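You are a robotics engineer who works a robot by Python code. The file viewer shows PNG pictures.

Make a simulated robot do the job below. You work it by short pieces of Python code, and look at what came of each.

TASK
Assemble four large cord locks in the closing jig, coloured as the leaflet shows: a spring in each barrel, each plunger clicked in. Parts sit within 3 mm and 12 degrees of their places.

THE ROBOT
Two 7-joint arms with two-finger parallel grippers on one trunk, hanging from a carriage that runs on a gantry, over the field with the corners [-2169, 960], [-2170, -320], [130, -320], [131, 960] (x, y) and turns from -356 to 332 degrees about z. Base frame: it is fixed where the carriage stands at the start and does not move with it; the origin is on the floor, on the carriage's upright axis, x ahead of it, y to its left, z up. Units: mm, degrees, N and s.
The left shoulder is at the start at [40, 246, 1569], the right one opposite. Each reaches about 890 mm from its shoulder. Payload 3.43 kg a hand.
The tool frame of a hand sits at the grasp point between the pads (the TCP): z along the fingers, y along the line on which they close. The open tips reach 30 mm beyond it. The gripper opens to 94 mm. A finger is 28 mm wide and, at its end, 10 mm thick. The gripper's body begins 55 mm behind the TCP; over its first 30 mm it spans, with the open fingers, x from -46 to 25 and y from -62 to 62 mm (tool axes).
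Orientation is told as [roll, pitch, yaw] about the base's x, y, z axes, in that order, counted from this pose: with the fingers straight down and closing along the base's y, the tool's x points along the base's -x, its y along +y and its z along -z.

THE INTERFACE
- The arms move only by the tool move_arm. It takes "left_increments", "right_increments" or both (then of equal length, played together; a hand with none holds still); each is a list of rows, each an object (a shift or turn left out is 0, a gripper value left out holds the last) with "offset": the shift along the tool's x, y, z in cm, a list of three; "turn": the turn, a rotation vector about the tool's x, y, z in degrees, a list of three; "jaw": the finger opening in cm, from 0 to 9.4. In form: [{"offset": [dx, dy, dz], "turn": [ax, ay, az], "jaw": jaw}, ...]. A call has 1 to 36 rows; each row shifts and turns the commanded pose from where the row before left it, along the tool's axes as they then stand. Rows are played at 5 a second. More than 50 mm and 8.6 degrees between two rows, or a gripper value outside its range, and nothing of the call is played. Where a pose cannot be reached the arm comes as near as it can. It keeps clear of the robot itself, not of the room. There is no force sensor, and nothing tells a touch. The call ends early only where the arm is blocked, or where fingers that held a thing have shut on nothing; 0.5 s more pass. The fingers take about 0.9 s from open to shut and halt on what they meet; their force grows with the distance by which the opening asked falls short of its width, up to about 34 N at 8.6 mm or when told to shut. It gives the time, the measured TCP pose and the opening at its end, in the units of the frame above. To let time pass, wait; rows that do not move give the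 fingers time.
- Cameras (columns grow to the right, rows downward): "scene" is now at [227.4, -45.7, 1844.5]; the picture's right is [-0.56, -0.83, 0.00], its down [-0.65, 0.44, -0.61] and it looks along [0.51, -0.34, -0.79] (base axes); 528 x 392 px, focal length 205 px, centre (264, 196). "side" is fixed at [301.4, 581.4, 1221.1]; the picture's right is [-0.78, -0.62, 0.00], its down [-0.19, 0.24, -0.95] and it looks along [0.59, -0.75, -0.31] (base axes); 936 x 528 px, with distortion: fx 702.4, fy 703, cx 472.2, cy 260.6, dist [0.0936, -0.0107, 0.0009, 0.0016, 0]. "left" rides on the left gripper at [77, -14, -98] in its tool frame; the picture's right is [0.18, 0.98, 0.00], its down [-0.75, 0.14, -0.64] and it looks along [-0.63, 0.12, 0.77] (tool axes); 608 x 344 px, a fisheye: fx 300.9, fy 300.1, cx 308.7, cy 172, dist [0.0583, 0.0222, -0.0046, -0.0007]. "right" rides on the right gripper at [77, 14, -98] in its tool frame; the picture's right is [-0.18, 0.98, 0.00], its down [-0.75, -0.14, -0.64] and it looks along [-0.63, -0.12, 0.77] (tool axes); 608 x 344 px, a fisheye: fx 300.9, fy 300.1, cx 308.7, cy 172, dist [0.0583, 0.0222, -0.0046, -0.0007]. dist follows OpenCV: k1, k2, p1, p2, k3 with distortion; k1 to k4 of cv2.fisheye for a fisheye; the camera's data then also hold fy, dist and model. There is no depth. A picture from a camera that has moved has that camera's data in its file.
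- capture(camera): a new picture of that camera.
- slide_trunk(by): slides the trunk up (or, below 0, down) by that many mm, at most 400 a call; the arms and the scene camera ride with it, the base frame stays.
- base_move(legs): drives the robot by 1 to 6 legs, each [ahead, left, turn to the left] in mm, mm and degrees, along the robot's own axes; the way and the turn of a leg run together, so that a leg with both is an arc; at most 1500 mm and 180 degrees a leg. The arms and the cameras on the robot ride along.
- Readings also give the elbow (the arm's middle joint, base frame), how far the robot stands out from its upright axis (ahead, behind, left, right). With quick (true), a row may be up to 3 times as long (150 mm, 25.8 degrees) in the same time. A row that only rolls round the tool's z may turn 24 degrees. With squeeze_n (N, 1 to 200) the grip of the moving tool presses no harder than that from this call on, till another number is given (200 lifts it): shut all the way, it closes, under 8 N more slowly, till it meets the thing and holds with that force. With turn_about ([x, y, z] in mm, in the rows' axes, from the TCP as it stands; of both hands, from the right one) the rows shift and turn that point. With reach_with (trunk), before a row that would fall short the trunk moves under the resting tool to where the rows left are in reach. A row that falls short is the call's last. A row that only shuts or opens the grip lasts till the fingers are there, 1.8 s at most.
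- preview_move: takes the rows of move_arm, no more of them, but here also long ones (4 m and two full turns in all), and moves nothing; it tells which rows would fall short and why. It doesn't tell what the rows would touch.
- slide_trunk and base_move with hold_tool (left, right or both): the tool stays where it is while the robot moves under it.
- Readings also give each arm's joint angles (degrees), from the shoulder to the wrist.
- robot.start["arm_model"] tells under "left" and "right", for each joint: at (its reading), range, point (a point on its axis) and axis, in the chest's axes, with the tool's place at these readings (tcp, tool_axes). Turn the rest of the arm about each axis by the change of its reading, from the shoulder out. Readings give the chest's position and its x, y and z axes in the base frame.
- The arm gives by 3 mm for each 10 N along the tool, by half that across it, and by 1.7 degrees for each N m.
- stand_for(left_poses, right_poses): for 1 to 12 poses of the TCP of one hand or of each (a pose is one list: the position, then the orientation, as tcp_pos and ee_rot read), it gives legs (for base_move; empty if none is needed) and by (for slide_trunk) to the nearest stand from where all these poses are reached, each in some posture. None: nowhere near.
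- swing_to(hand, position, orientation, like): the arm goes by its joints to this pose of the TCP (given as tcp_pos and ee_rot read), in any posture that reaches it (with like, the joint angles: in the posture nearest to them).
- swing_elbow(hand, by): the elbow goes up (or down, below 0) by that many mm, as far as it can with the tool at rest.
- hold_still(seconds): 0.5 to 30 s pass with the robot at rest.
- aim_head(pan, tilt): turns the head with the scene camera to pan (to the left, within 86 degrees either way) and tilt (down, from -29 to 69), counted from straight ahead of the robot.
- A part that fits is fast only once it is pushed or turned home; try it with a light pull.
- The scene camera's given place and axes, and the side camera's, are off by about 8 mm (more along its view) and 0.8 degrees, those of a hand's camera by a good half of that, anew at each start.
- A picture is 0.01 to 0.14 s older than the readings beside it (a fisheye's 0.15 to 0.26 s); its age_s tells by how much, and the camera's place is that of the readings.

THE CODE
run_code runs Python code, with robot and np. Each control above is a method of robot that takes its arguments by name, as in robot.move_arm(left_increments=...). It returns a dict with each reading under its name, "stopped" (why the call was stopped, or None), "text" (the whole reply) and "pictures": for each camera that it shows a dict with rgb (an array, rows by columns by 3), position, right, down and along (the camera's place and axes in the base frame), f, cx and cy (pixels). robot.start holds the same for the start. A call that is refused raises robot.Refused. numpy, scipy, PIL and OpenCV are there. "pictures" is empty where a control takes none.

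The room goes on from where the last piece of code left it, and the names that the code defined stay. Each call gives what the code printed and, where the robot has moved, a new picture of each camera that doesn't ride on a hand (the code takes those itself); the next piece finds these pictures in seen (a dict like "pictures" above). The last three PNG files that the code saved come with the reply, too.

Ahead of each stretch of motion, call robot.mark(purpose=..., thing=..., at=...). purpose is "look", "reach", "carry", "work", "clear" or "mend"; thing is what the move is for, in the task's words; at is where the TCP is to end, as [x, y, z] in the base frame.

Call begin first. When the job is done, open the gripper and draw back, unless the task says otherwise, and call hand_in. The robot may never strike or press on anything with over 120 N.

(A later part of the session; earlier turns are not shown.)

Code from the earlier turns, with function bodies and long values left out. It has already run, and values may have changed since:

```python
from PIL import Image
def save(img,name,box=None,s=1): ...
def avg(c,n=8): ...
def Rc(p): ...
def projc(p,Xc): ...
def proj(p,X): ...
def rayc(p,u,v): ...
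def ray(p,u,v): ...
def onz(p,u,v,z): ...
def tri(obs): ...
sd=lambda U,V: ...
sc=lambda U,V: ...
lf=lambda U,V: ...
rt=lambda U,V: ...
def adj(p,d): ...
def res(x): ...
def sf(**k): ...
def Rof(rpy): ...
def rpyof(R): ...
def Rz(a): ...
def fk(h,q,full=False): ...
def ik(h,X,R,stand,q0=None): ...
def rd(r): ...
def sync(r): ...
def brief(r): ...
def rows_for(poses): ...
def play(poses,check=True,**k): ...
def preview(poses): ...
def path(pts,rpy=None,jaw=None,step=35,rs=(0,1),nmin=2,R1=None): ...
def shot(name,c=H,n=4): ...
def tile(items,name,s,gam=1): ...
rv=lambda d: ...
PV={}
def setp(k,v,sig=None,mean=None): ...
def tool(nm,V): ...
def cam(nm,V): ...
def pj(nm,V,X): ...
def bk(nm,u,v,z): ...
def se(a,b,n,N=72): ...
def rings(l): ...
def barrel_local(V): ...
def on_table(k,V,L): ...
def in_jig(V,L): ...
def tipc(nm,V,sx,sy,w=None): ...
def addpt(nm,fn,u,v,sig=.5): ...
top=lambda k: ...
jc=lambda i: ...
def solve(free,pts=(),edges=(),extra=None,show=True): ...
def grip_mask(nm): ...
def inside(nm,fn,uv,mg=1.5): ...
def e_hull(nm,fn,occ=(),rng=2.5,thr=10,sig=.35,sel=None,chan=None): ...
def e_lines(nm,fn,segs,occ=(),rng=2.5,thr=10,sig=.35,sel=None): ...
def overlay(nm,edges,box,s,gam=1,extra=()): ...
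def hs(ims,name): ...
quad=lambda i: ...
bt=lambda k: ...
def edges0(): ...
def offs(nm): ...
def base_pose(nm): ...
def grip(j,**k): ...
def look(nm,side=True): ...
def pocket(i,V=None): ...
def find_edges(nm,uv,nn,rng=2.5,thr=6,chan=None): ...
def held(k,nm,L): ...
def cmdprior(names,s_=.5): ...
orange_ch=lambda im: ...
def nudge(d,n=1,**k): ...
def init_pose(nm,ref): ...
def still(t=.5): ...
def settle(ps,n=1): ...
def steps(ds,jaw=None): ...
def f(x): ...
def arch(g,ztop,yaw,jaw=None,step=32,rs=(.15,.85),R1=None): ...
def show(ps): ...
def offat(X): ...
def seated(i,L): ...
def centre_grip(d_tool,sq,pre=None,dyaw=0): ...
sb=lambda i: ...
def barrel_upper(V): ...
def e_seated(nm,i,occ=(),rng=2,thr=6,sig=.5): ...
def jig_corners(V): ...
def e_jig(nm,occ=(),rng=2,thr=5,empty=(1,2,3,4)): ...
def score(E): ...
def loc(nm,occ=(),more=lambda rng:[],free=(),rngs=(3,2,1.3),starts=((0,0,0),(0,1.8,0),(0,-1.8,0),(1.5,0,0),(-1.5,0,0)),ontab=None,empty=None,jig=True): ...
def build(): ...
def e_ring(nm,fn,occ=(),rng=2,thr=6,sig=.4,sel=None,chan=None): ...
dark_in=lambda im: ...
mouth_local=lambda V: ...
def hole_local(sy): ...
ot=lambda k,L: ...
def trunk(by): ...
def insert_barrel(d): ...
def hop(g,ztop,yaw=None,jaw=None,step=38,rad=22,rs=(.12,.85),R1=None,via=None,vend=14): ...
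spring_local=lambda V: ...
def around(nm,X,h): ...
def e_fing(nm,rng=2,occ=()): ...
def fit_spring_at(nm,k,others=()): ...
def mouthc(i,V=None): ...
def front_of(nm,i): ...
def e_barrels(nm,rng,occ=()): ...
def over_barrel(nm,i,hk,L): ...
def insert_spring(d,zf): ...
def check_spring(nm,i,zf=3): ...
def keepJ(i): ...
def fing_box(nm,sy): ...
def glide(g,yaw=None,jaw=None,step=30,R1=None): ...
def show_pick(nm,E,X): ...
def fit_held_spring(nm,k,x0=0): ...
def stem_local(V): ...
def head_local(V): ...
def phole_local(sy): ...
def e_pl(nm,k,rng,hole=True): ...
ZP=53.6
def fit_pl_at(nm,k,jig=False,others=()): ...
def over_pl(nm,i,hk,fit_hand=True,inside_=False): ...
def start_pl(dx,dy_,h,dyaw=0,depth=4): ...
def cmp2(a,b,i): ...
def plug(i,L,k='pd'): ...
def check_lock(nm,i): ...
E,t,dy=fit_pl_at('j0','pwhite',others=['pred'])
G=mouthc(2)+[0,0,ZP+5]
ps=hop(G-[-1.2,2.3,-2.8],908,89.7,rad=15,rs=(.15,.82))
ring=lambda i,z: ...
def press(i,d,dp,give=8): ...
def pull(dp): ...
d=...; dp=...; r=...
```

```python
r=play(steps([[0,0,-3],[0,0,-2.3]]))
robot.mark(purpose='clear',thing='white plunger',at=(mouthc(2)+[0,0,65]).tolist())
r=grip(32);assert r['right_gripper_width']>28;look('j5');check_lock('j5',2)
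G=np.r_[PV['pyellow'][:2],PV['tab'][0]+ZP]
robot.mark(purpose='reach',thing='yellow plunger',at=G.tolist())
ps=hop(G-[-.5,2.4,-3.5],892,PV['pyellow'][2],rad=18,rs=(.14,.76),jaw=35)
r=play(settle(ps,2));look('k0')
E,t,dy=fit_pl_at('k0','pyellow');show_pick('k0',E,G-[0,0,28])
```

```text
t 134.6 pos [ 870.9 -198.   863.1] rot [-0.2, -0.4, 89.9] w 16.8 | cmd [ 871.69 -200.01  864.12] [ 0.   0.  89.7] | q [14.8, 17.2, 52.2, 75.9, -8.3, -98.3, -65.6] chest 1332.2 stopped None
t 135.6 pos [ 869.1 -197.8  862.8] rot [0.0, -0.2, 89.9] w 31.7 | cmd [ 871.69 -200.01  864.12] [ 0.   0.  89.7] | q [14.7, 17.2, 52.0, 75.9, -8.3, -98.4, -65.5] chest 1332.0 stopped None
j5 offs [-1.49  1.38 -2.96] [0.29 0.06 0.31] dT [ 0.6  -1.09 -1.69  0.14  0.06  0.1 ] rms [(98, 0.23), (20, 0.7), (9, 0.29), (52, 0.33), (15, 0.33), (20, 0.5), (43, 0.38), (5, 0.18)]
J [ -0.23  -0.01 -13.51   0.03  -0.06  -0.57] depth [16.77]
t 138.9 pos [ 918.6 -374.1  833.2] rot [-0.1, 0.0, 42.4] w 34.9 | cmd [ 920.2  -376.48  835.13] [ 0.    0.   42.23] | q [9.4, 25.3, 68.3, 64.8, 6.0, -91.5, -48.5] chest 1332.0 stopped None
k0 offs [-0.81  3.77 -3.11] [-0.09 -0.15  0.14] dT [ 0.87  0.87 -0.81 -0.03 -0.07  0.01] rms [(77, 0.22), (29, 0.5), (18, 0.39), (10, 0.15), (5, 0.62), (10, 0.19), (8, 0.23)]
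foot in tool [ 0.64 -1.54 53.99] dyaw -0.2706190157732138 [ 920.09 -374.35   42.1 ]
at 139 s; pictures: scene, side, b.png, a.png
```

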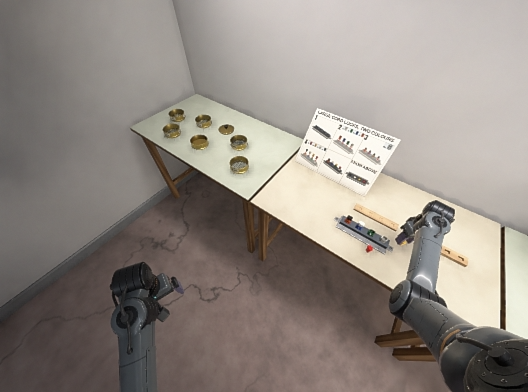

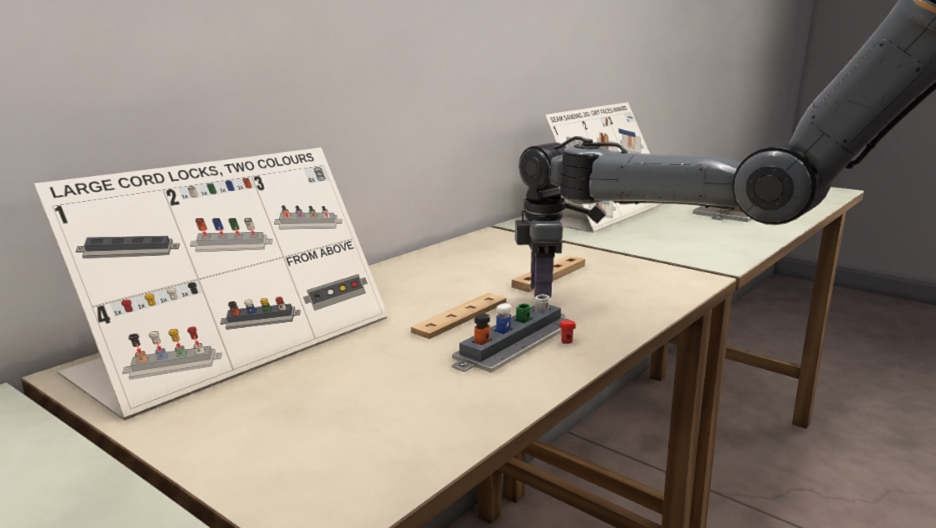

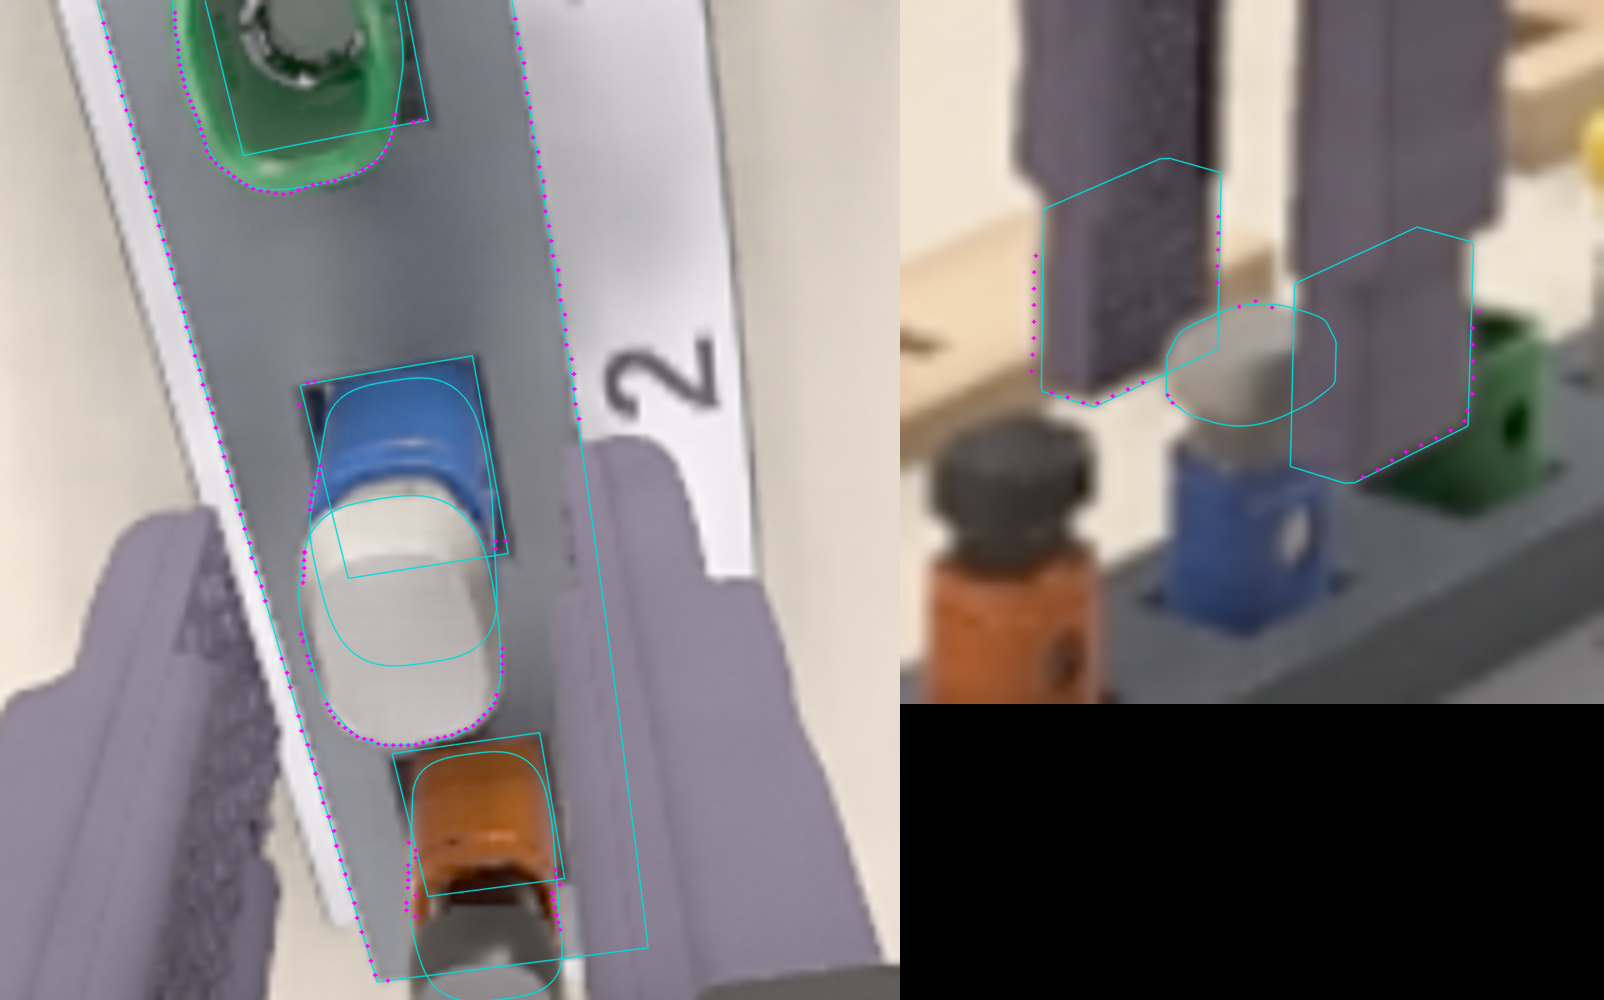

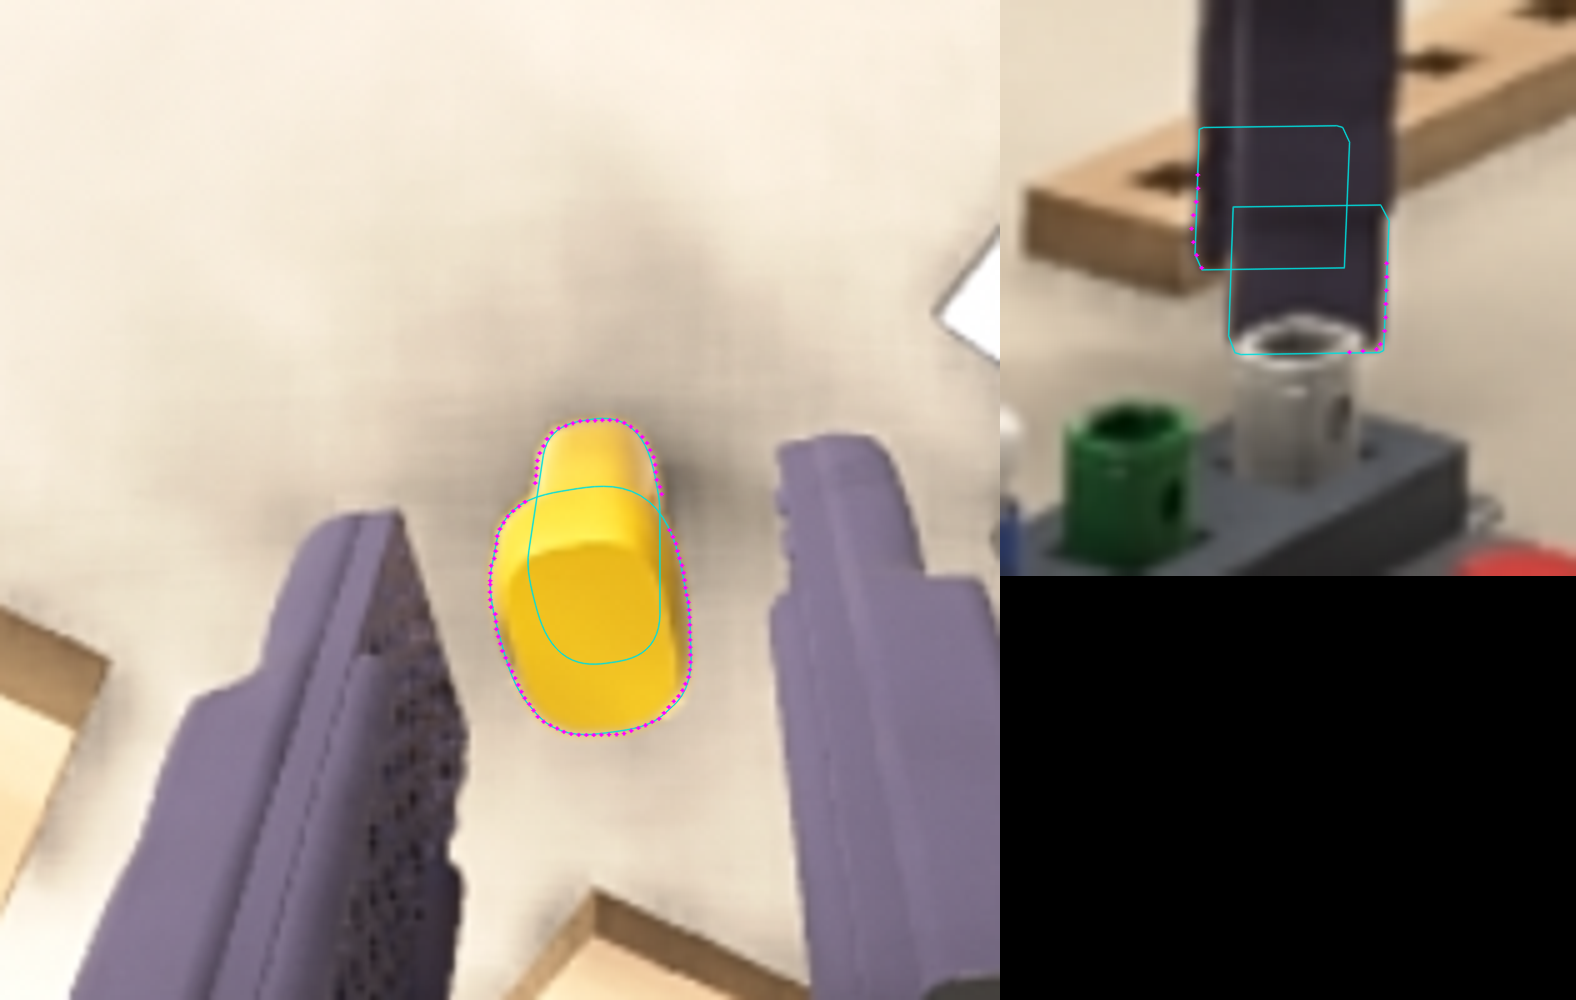

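```python
r=centre_grip([.5*t[0],.8*t[1],t[2]-ZP],200);assert 15<r['right_gripper_width']<19
setp('hp3',[0,0,ZP,0,0,0],[1,.3,.7,.8,1.2,.5])
G=mouthc(3)+[0,0,ZP+5]
robot.mark(purpose='carry',thing='yellow plunger',at=(G-[0,0,5]).tolist())
ps=hop(G-[-.9,2.3,-2.8],906,89.7,rad=15,rs=(.15,.82))
r=play(settle(ps,3));look('k1')
d=over_pl('k1',3,'hp3')
hs([overlay('k1',[],(250,0,320,40),11,.9),overlay('k1',[],(250,0,320,40),11,.9,extra=[ring(4,3),ring(4,19)])],'b.png')
```

```text
t 140.0 pos [ 918.6 -374.8  832.1] rot [-0.1, 0.0, 42.4] w 16.7 | cmd [ 920.79 -377.6   834.74] [ 0.    0.   42.23] | q [9.4, 25.4, 68.5, 64.5, 5.9, -91.3, -48.7] chest 1332.0 stopped None
t 143.1 pos [ 867.3 -250.6  883.9] rot [0.1, -0.1, 90.0] w 16.7 | cmd [ 872.13 -253.15  886.84] [ 0.   0.  89.7] | q [12.6, 16.4, 59.6, 82.2, -11.9, -102.9, -69.0] chest 1332.0 stopped None
k1 offs [-2.7   1.98 -4.09] [0.   0.11 0.23] dT [ 1.36 -0.33 -0.93 -0.07  0.05 -0.03] rms [(79, 0.21), (8, 0.51), (17, 0.43), (43, 0.15), (14, 0.22), (14, 0.37), (13, 0.28), (16, 0.51), (24, 0.39), (10, 0.2)]
held [-0.79 -0.34 53.81  0.    0.3  -0.1 ] J [  0.29   0.03 -13.66  -0.02   0.12  -0.65] foot - mouth [-1.81  0.25  3.4 ] foot - pocket [-1.44  0.3  25.58] rpy [ 0.11 -0.   89.93]
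at 143 s; pictures: scene, side, a.png, b.png
```

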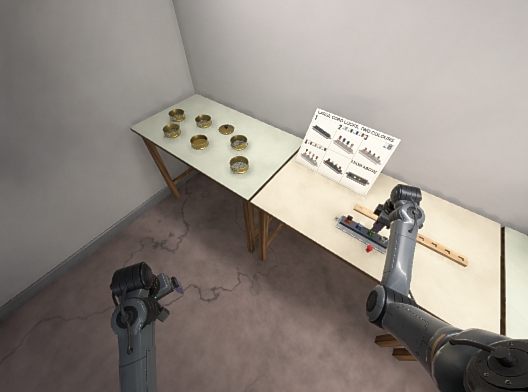

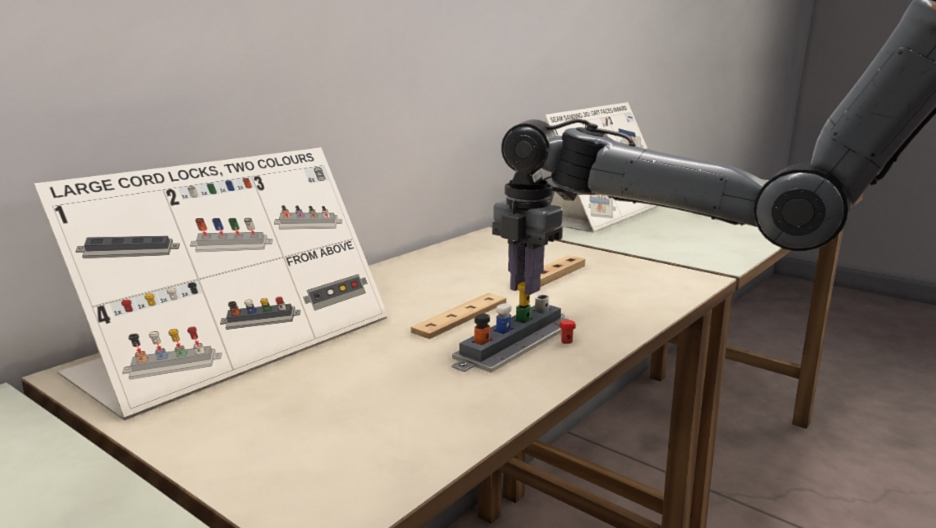

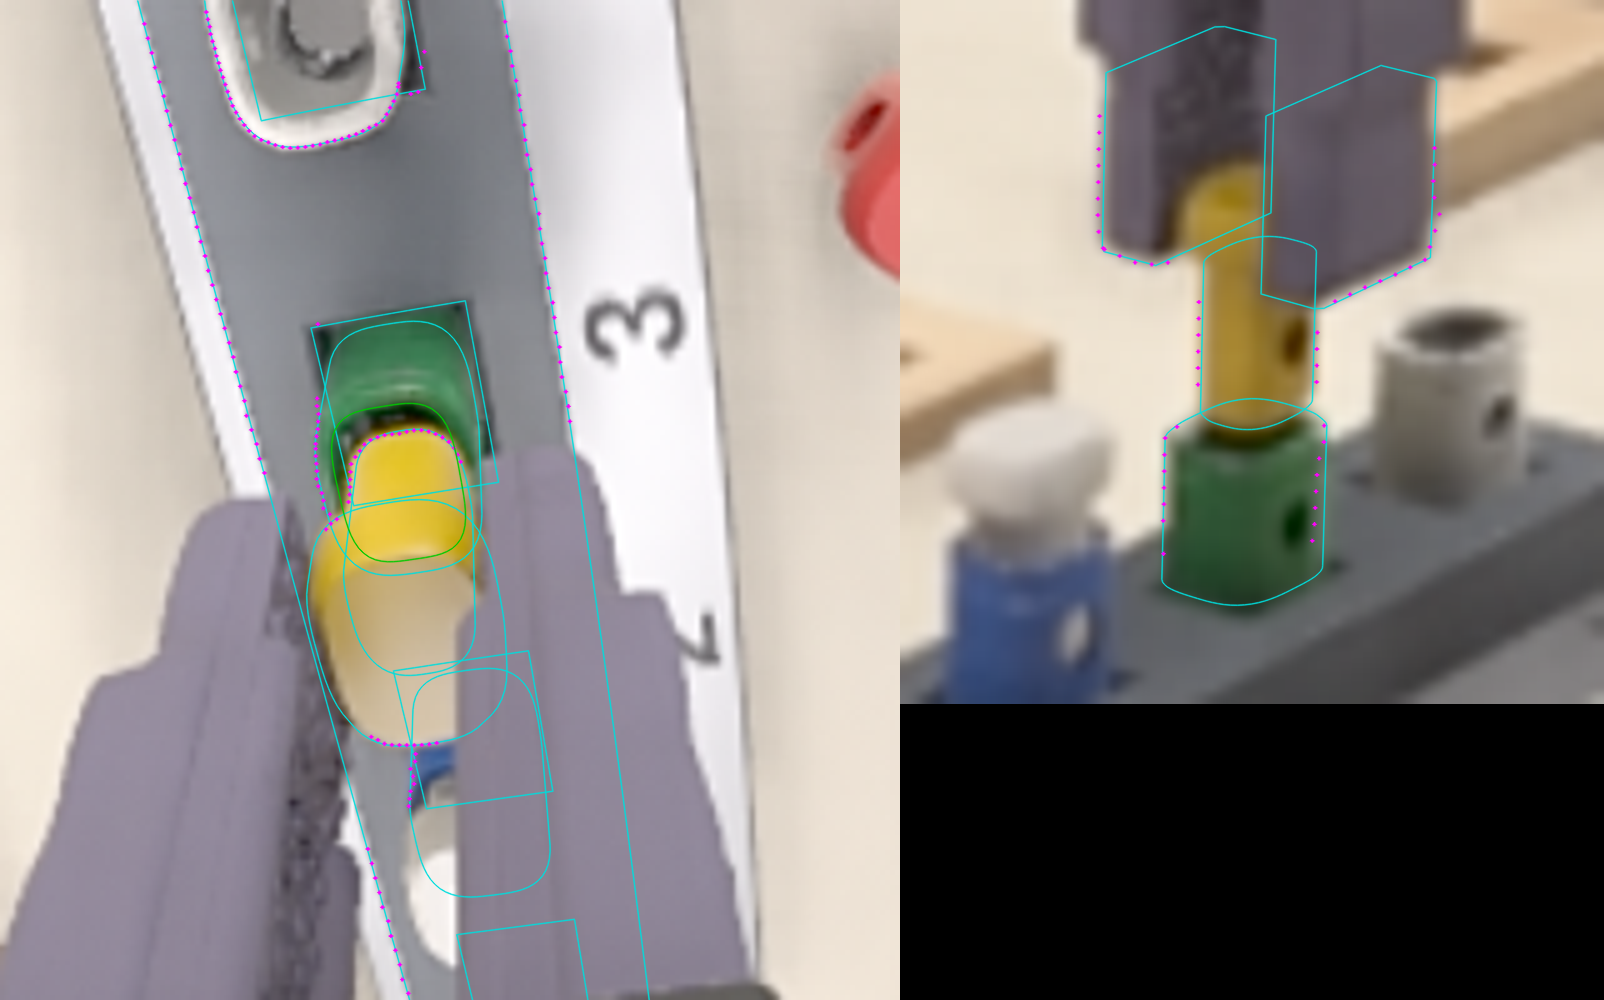

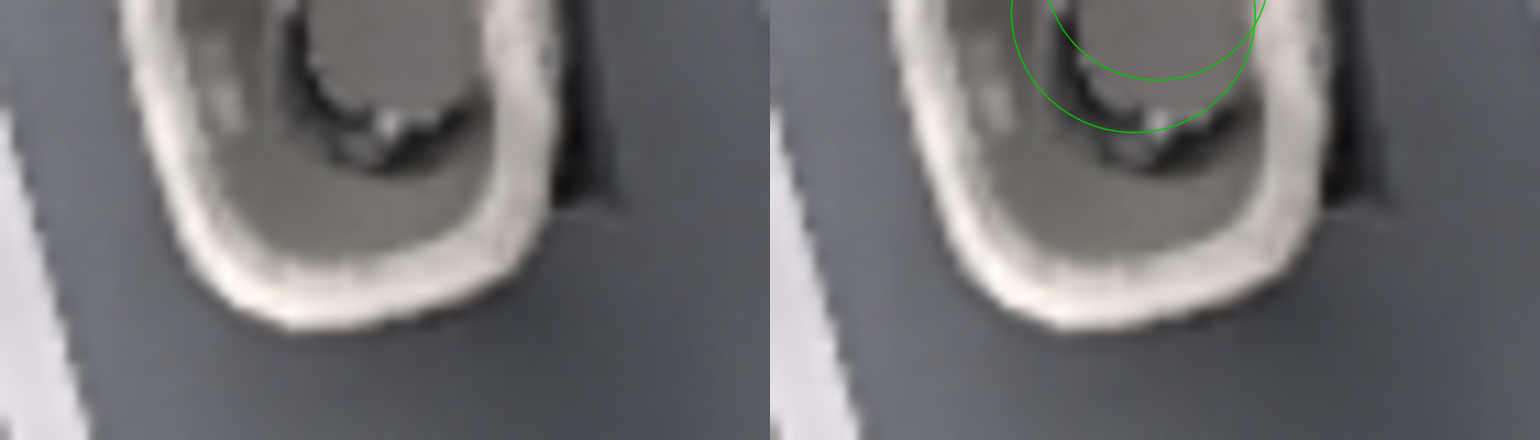

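```python
r=play(settle(steps([[.5,-.1,-.8],[.4,-.1,-.8]]),2));look('k2');d=over_pl('k2',3,'hp3')
dp=held('hp3','k2',[0,0,0])(PV)-pocket(3)
if np.abs(d[:2]).max()<1.0:
    m=(d+dp)/2
    r=play(settle(steps([[-.5*m[0],-.5*m[1],-.6*d[2]],[0,0,-.4*d[2]-1],[0,0,-1.5],[0,0,-2]]),1));look('k3');d=over_pl('k3',3,'hp3',False,True)
    dp=held('hp3','k3',[0,0,0])(PV)-pocket(3)
```

```text
t 144.0 pos [ 869.4 -250.6  885.3] rot [0.1, -0.1, 90.0] w 16.7 | cmd [ 873.03 -253.35  885.24] [ 0.   0.  89.7] | q [12.6, 16.5, 59.5, 81.9, -11.9, -102.8, -68.9] chest 1332.0 stopped None
k2 offs [-2.85  2.64 -2.82] [0.05 0.14 0.21] dT [ 0.89 -0.33 -1.67 -0.04  0.03 -0.04] rms [(80, 0.21), (8, 0.21), (15, 0.48), (42, 0.16), (14, 0.16), (13, 0.31), (12, 0.28), (16, 0.55), (24, 0.36), (11, 0.03)]
held [-0.76 -0.34 53.65 -0.07  0.07 -0.11] J [  0.17   0.1  -13.66  -0.06   0.09  -0.89] foot - mouth [-0.95  0.62  3.22] foot - pocket [-0.72  0.77 25.4 ] rpy [ 0.14 -0.05 89.91]
t 145.1 pos [ 870.1 -250.3  874.5] rot [0.1, -0.1, 90.0] w 16.7 | cmd [ 873.44 -253.7   877.52] [ 0.   0.  89.7] | q [12.5, 16.6, 59.4, 80.6, -11.9, -101.5, -68.7] chest 1332.0 stopped None
k3 offs [-1.98  3.2  -2.3 ] [0.03 0.05 0.22] dT [ 1.05 -0.45  0.85 -0.02 -0.08 -0.03] rms [(81, 0.25), (9, 0.5), (13, 0.48), (45, 0.26), (14, 0.22), (13, 0.29), (13, 0.31), (14, 0.69)]
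held [-0.76 -0.34 53.65 -0.07  0.07 -0.11] J [  0.12   0.15 -13.65  -0.07   0.09  -0.97] foot - mouth [ 0.48  0.76 -3.98] foot - pocket [ 0.66  0.95 18.2 ] rpy [ 0.05 -0.03 89.92]
at 145 s; pictures: scene, side, a.png, b.png
```

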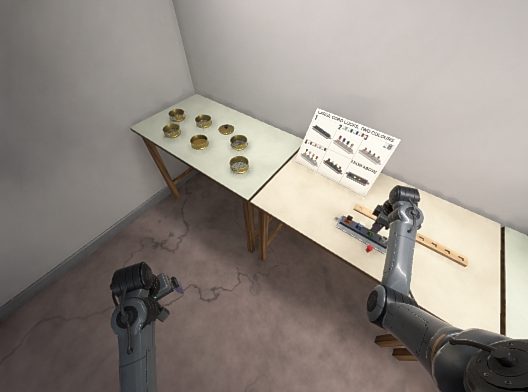

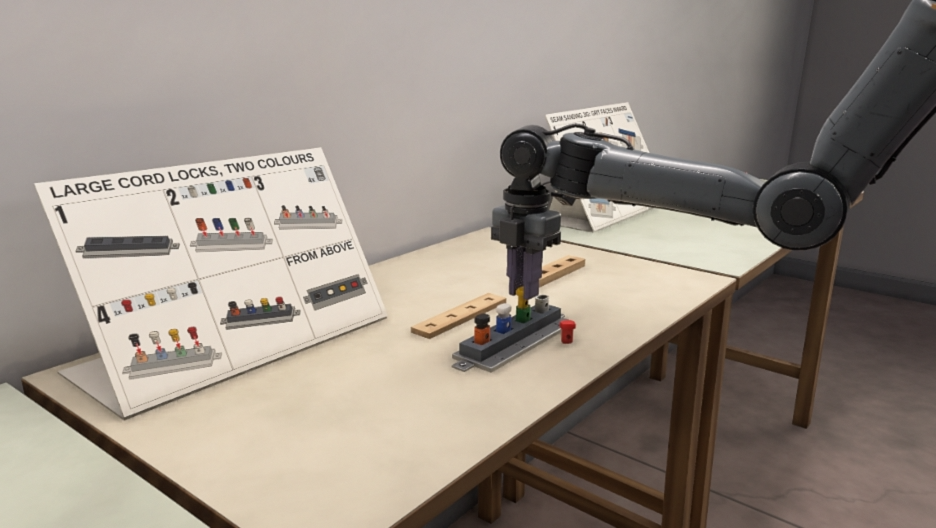

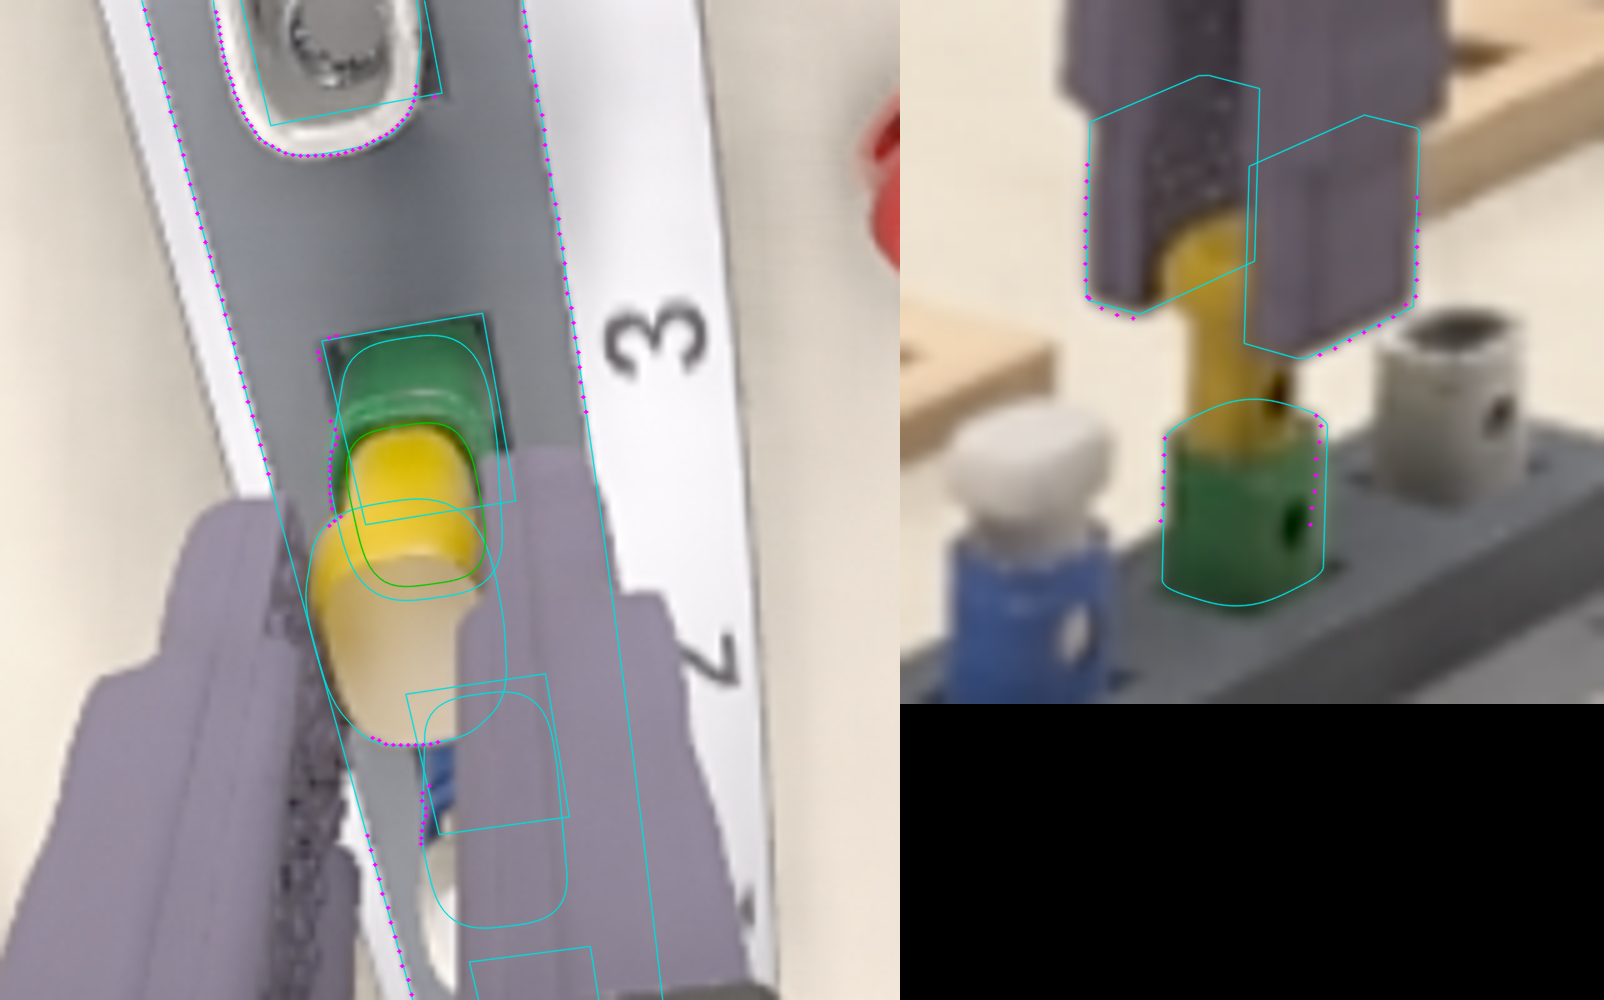

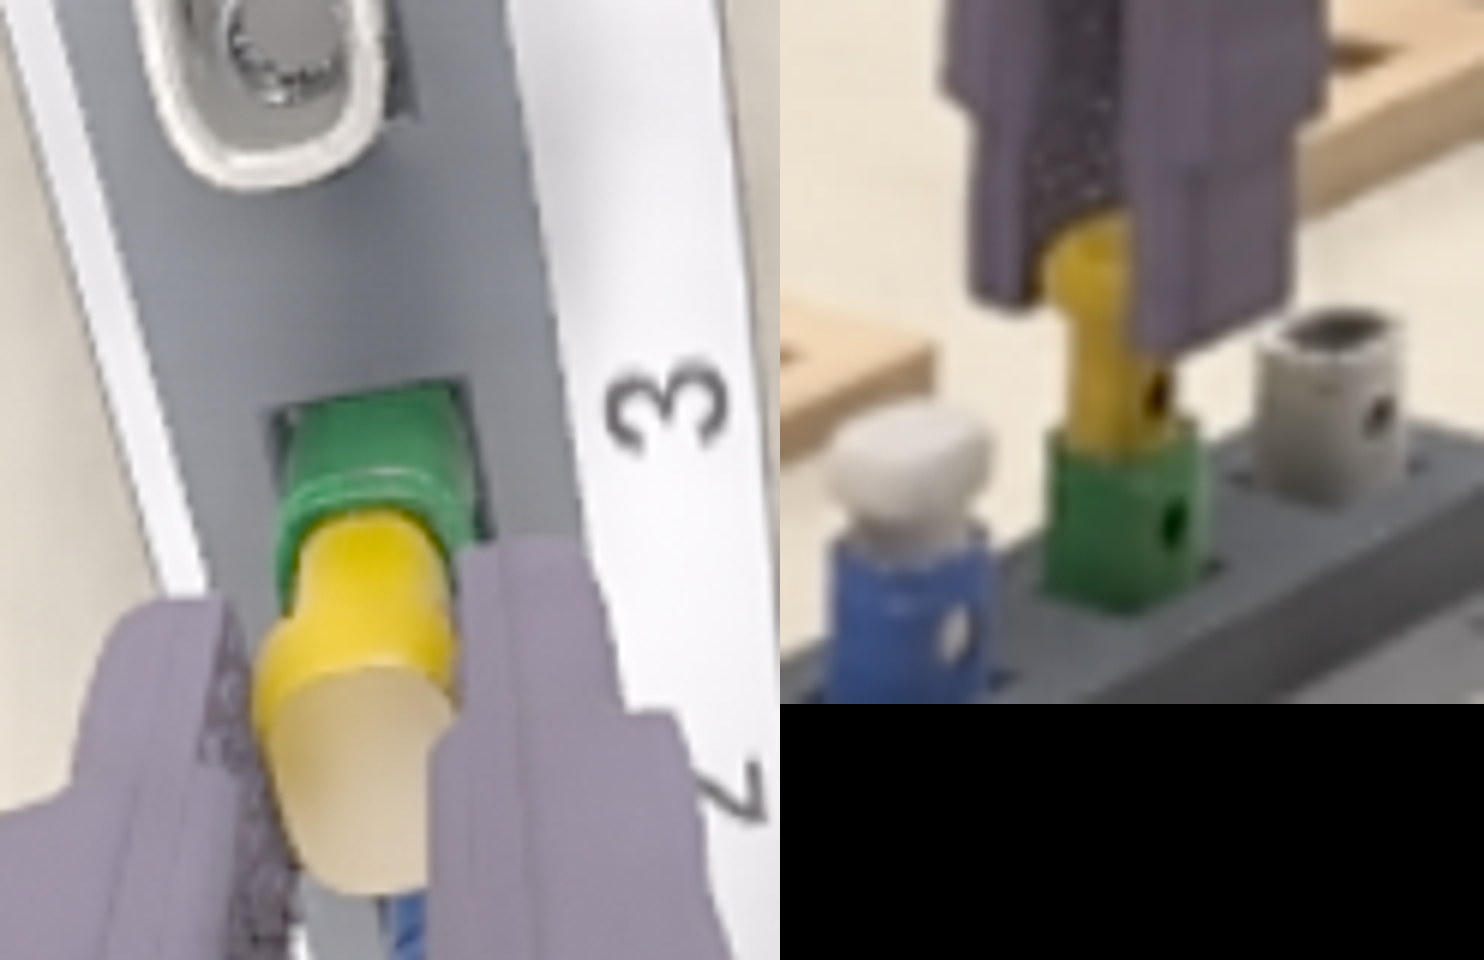

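```python
robot.mark(purpose='work',thing='yellow plunger',at=(mouthc(3)+[0,0,ZP-17]).tolist())
r=press(3,d,dp,8);look('k4');d=over_pl('k4',3,'hp3',False,True)
if d[2]<-16:
    dp=held('hp3','k4',[0,0,0])(PV)-pocket(3)
    r=pull(dp);look('k5');d=over_pl('k5',3,'hp3',False,True);cmp2('k4','k5',3)
```

```text
t 146.9 pos [ 871.2 -251.8  862.7] rot [0.2, -0.3, 90.0] w 16.7 | cmd [ 873.05 -254.28  856.2 ] [ 0.   0.  89.7] | q [12.1, 16.6, 59.6, 78.7, -12.0, -99.4, -68.8] chest 1332.0 stopped None
k4 offs [-0.68  3.08  5.24] [0.26 0.25 0.23] dT [ 0.39  0.59 -1.    0.01  0.06 -0.08] rms [(80, 0.26), (11, 0.63), (6, 0.66), (55, 0.19), (10, 0.58), (13, 0.38), (13, 0.36), (13, 0.65)]
held [-0.76 -0.34 53.65 -0.07  0.07 -0.11] J [  0.1    0.11 -13.68  -0.05   0.08  -0.9 ] foot - mouth [  1.21   0.34 -17.73] foot - pocket [1.37 0.48 4.42] rpy [ 0.25 -0.26 89.93]
t 148.2 pos [ 871.1 -250.7  865.9] rot [-0.2, -0.3, 89.9] w 16.7 | cmd [ 872.5  -254.47  869.2 ] [ 0.   0.  89.7] | q [12.0, 16.4, 59.6, 79.7, -12.1, -99.8, -68.7] chest 1331.8 stopped None
k5 offs [-1.28  3.09 -4.34] [ 0.24 -0.12  0.2 ] dT [ 0.18 -0.65 -0.84 -0.03  0.04 -0.02] rms [(75, 0.15), (9, 0.69), (8, 0.37), (52, 0.2), (12, 0.37), (14, 0.26), (13, 0.36), (13, 0.34)]
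held [-0.76 -0.34 53.65 -0.07  0.07 -0.11] J [  0.08   0.06 -13.68  -0.03   0.06  -0.81] foot - mouth [  0.45   0.2  -14.31] foot - pocket [0.57 0.28 7.85] rpy [-0.12 -0.24 89.9 ]
at 148 s; pictures: scene, side, a.png, b.png
```

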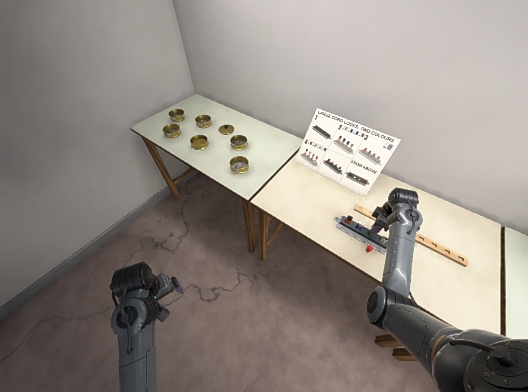

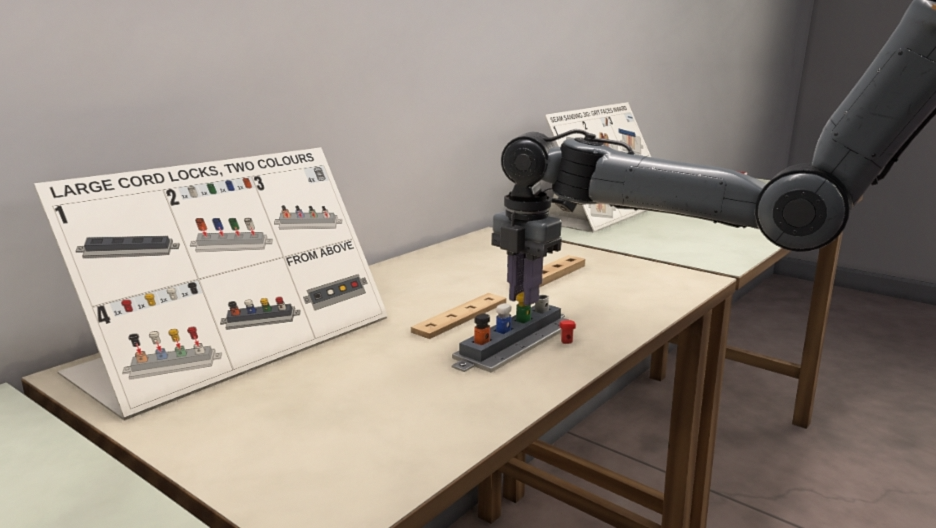

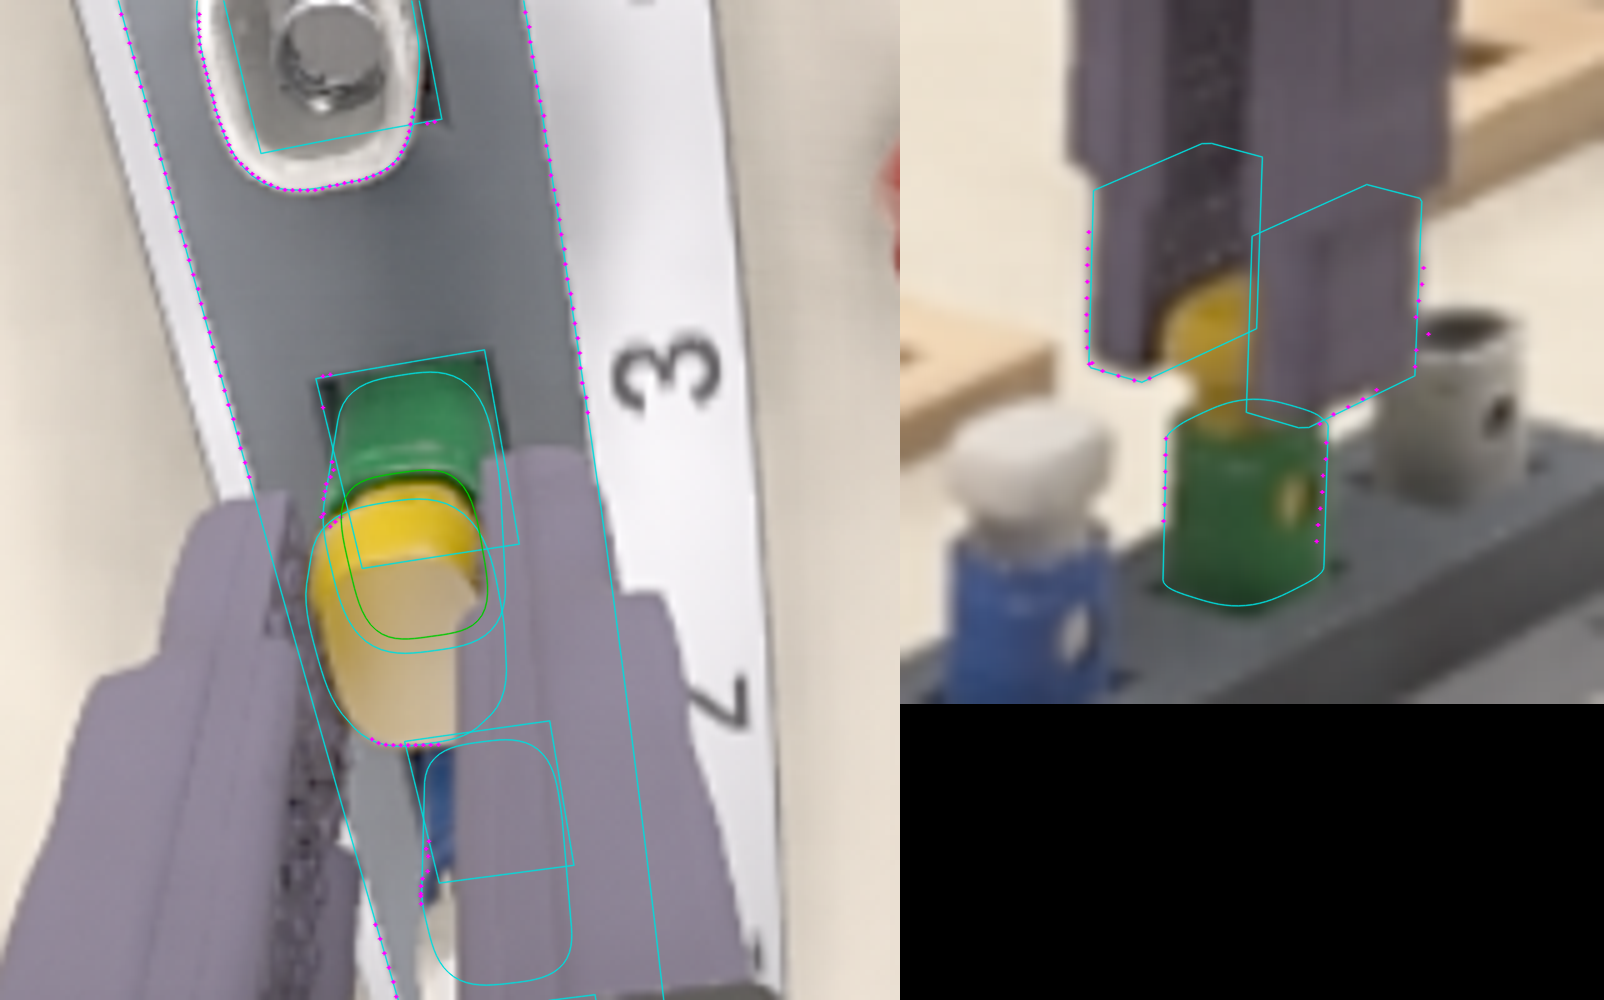

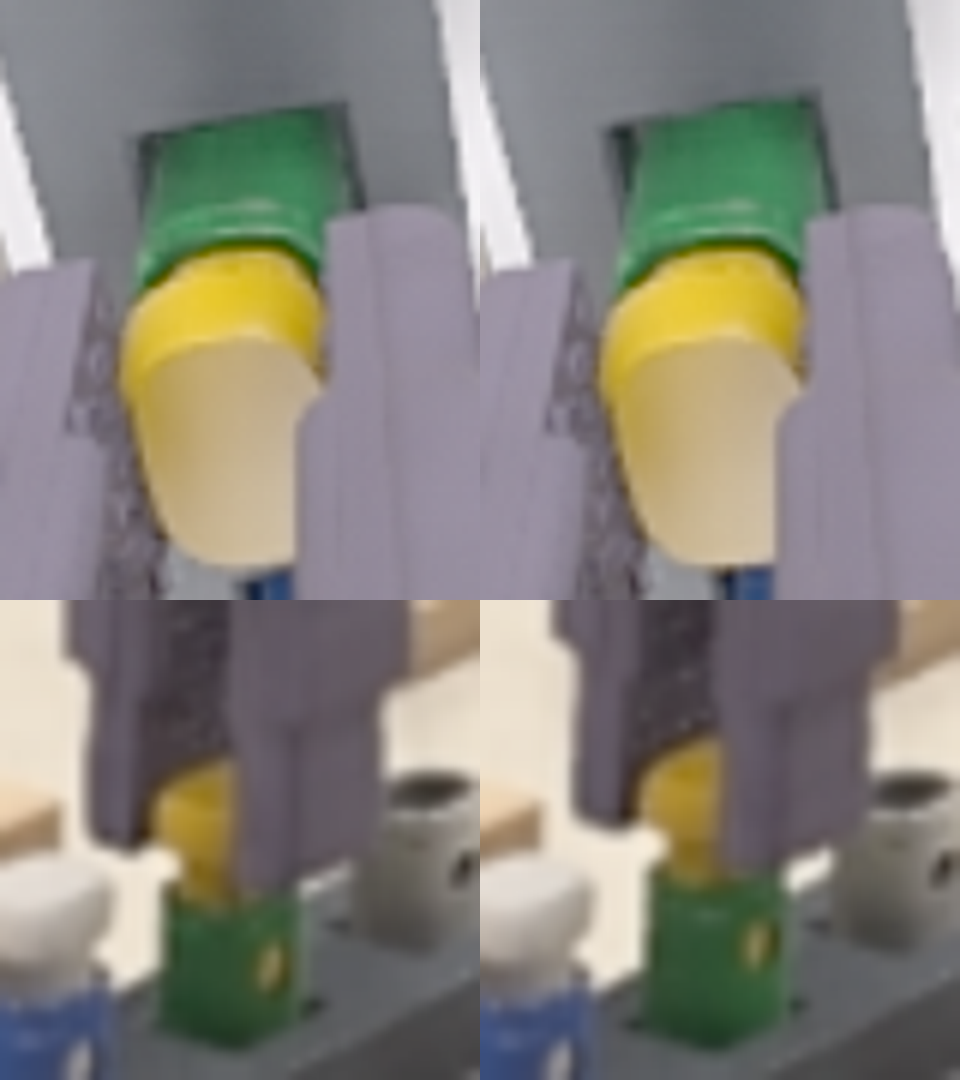

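```python
r=play(steps([[-.2,0,-3],[0,0,-2.2]]))
robot.mark(purpose='clear',thing='yellow plunger',at=(mouthc(3)+[0,0,65]).tolist())
r=grip(32);assert r['right_gripper_width']>28;look('k6');check_lock('k6',3);print(PV['J4'])
o=np.array([-.8,1.8,0]);rg=lambda z,r_:seated(4,rings([(r_,r_,2,z)]))(PV)
bx=(250,0,312,46)
Image.fromarray(np.vstack([np.hstack([overlay('k6',[],bx,12,.9),overlay('k6',[e_seated('k6',4)],bx,12,.9,extra=[rg(3,4.8)+o,rg(19,6)+o])]),np.hstack([overlay('k5',[],bx,12,.9),overlay('k5',[e_seated('k5',4)],bx,12,.9,extra=[rg(3,4.8)+o,rg(19,6)+o])])])).save('a.png')
```

```text
t 148.9 pos [ 871.1 -251.8  862.8] rot [0.2, -0.2, 90.0] w 16.7 | cmd [ 872.3  -254.47  864.  ] [ 0.   0.  89.7] | q [12.0, 16.6, 59.4, 78.9, -12.0, -99.5, -68.6] chest 1331.9 stopped None
t 149.7 pos [ 869.5 -253.1  861. ] rot [0.2, -0.2, 90.0] w 32.0 | cmd [ 872.3  -254.47  864.  ] [ 0.   0.  89.7] | q [11.9, 16.5, 59.5, 78.8, -12.0, -99.2, -68.6] chest 1330.9 stopped None
k6 offs [-1.93  2.32 -4.95] [0.13 0.14 0.15] dT [ 0.53  0.13 -1.33 -0.02 -0.03 -0.09] rms [(103, 0.25), (20, 0.37), (10, 0.34), (57, 0.3), (11, 0.4), (14, 0.48), (49, 0.47), (3, 0.25)]
J [ -0.37  -0.09 -13.51   0.05  -0.2   -0.47] depth [16.86]
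[ -0.03   0.14 -13.64  -0.06  -0.01  -0.67]
at 150 s; pictures: scene, side, b.png, a.png
```

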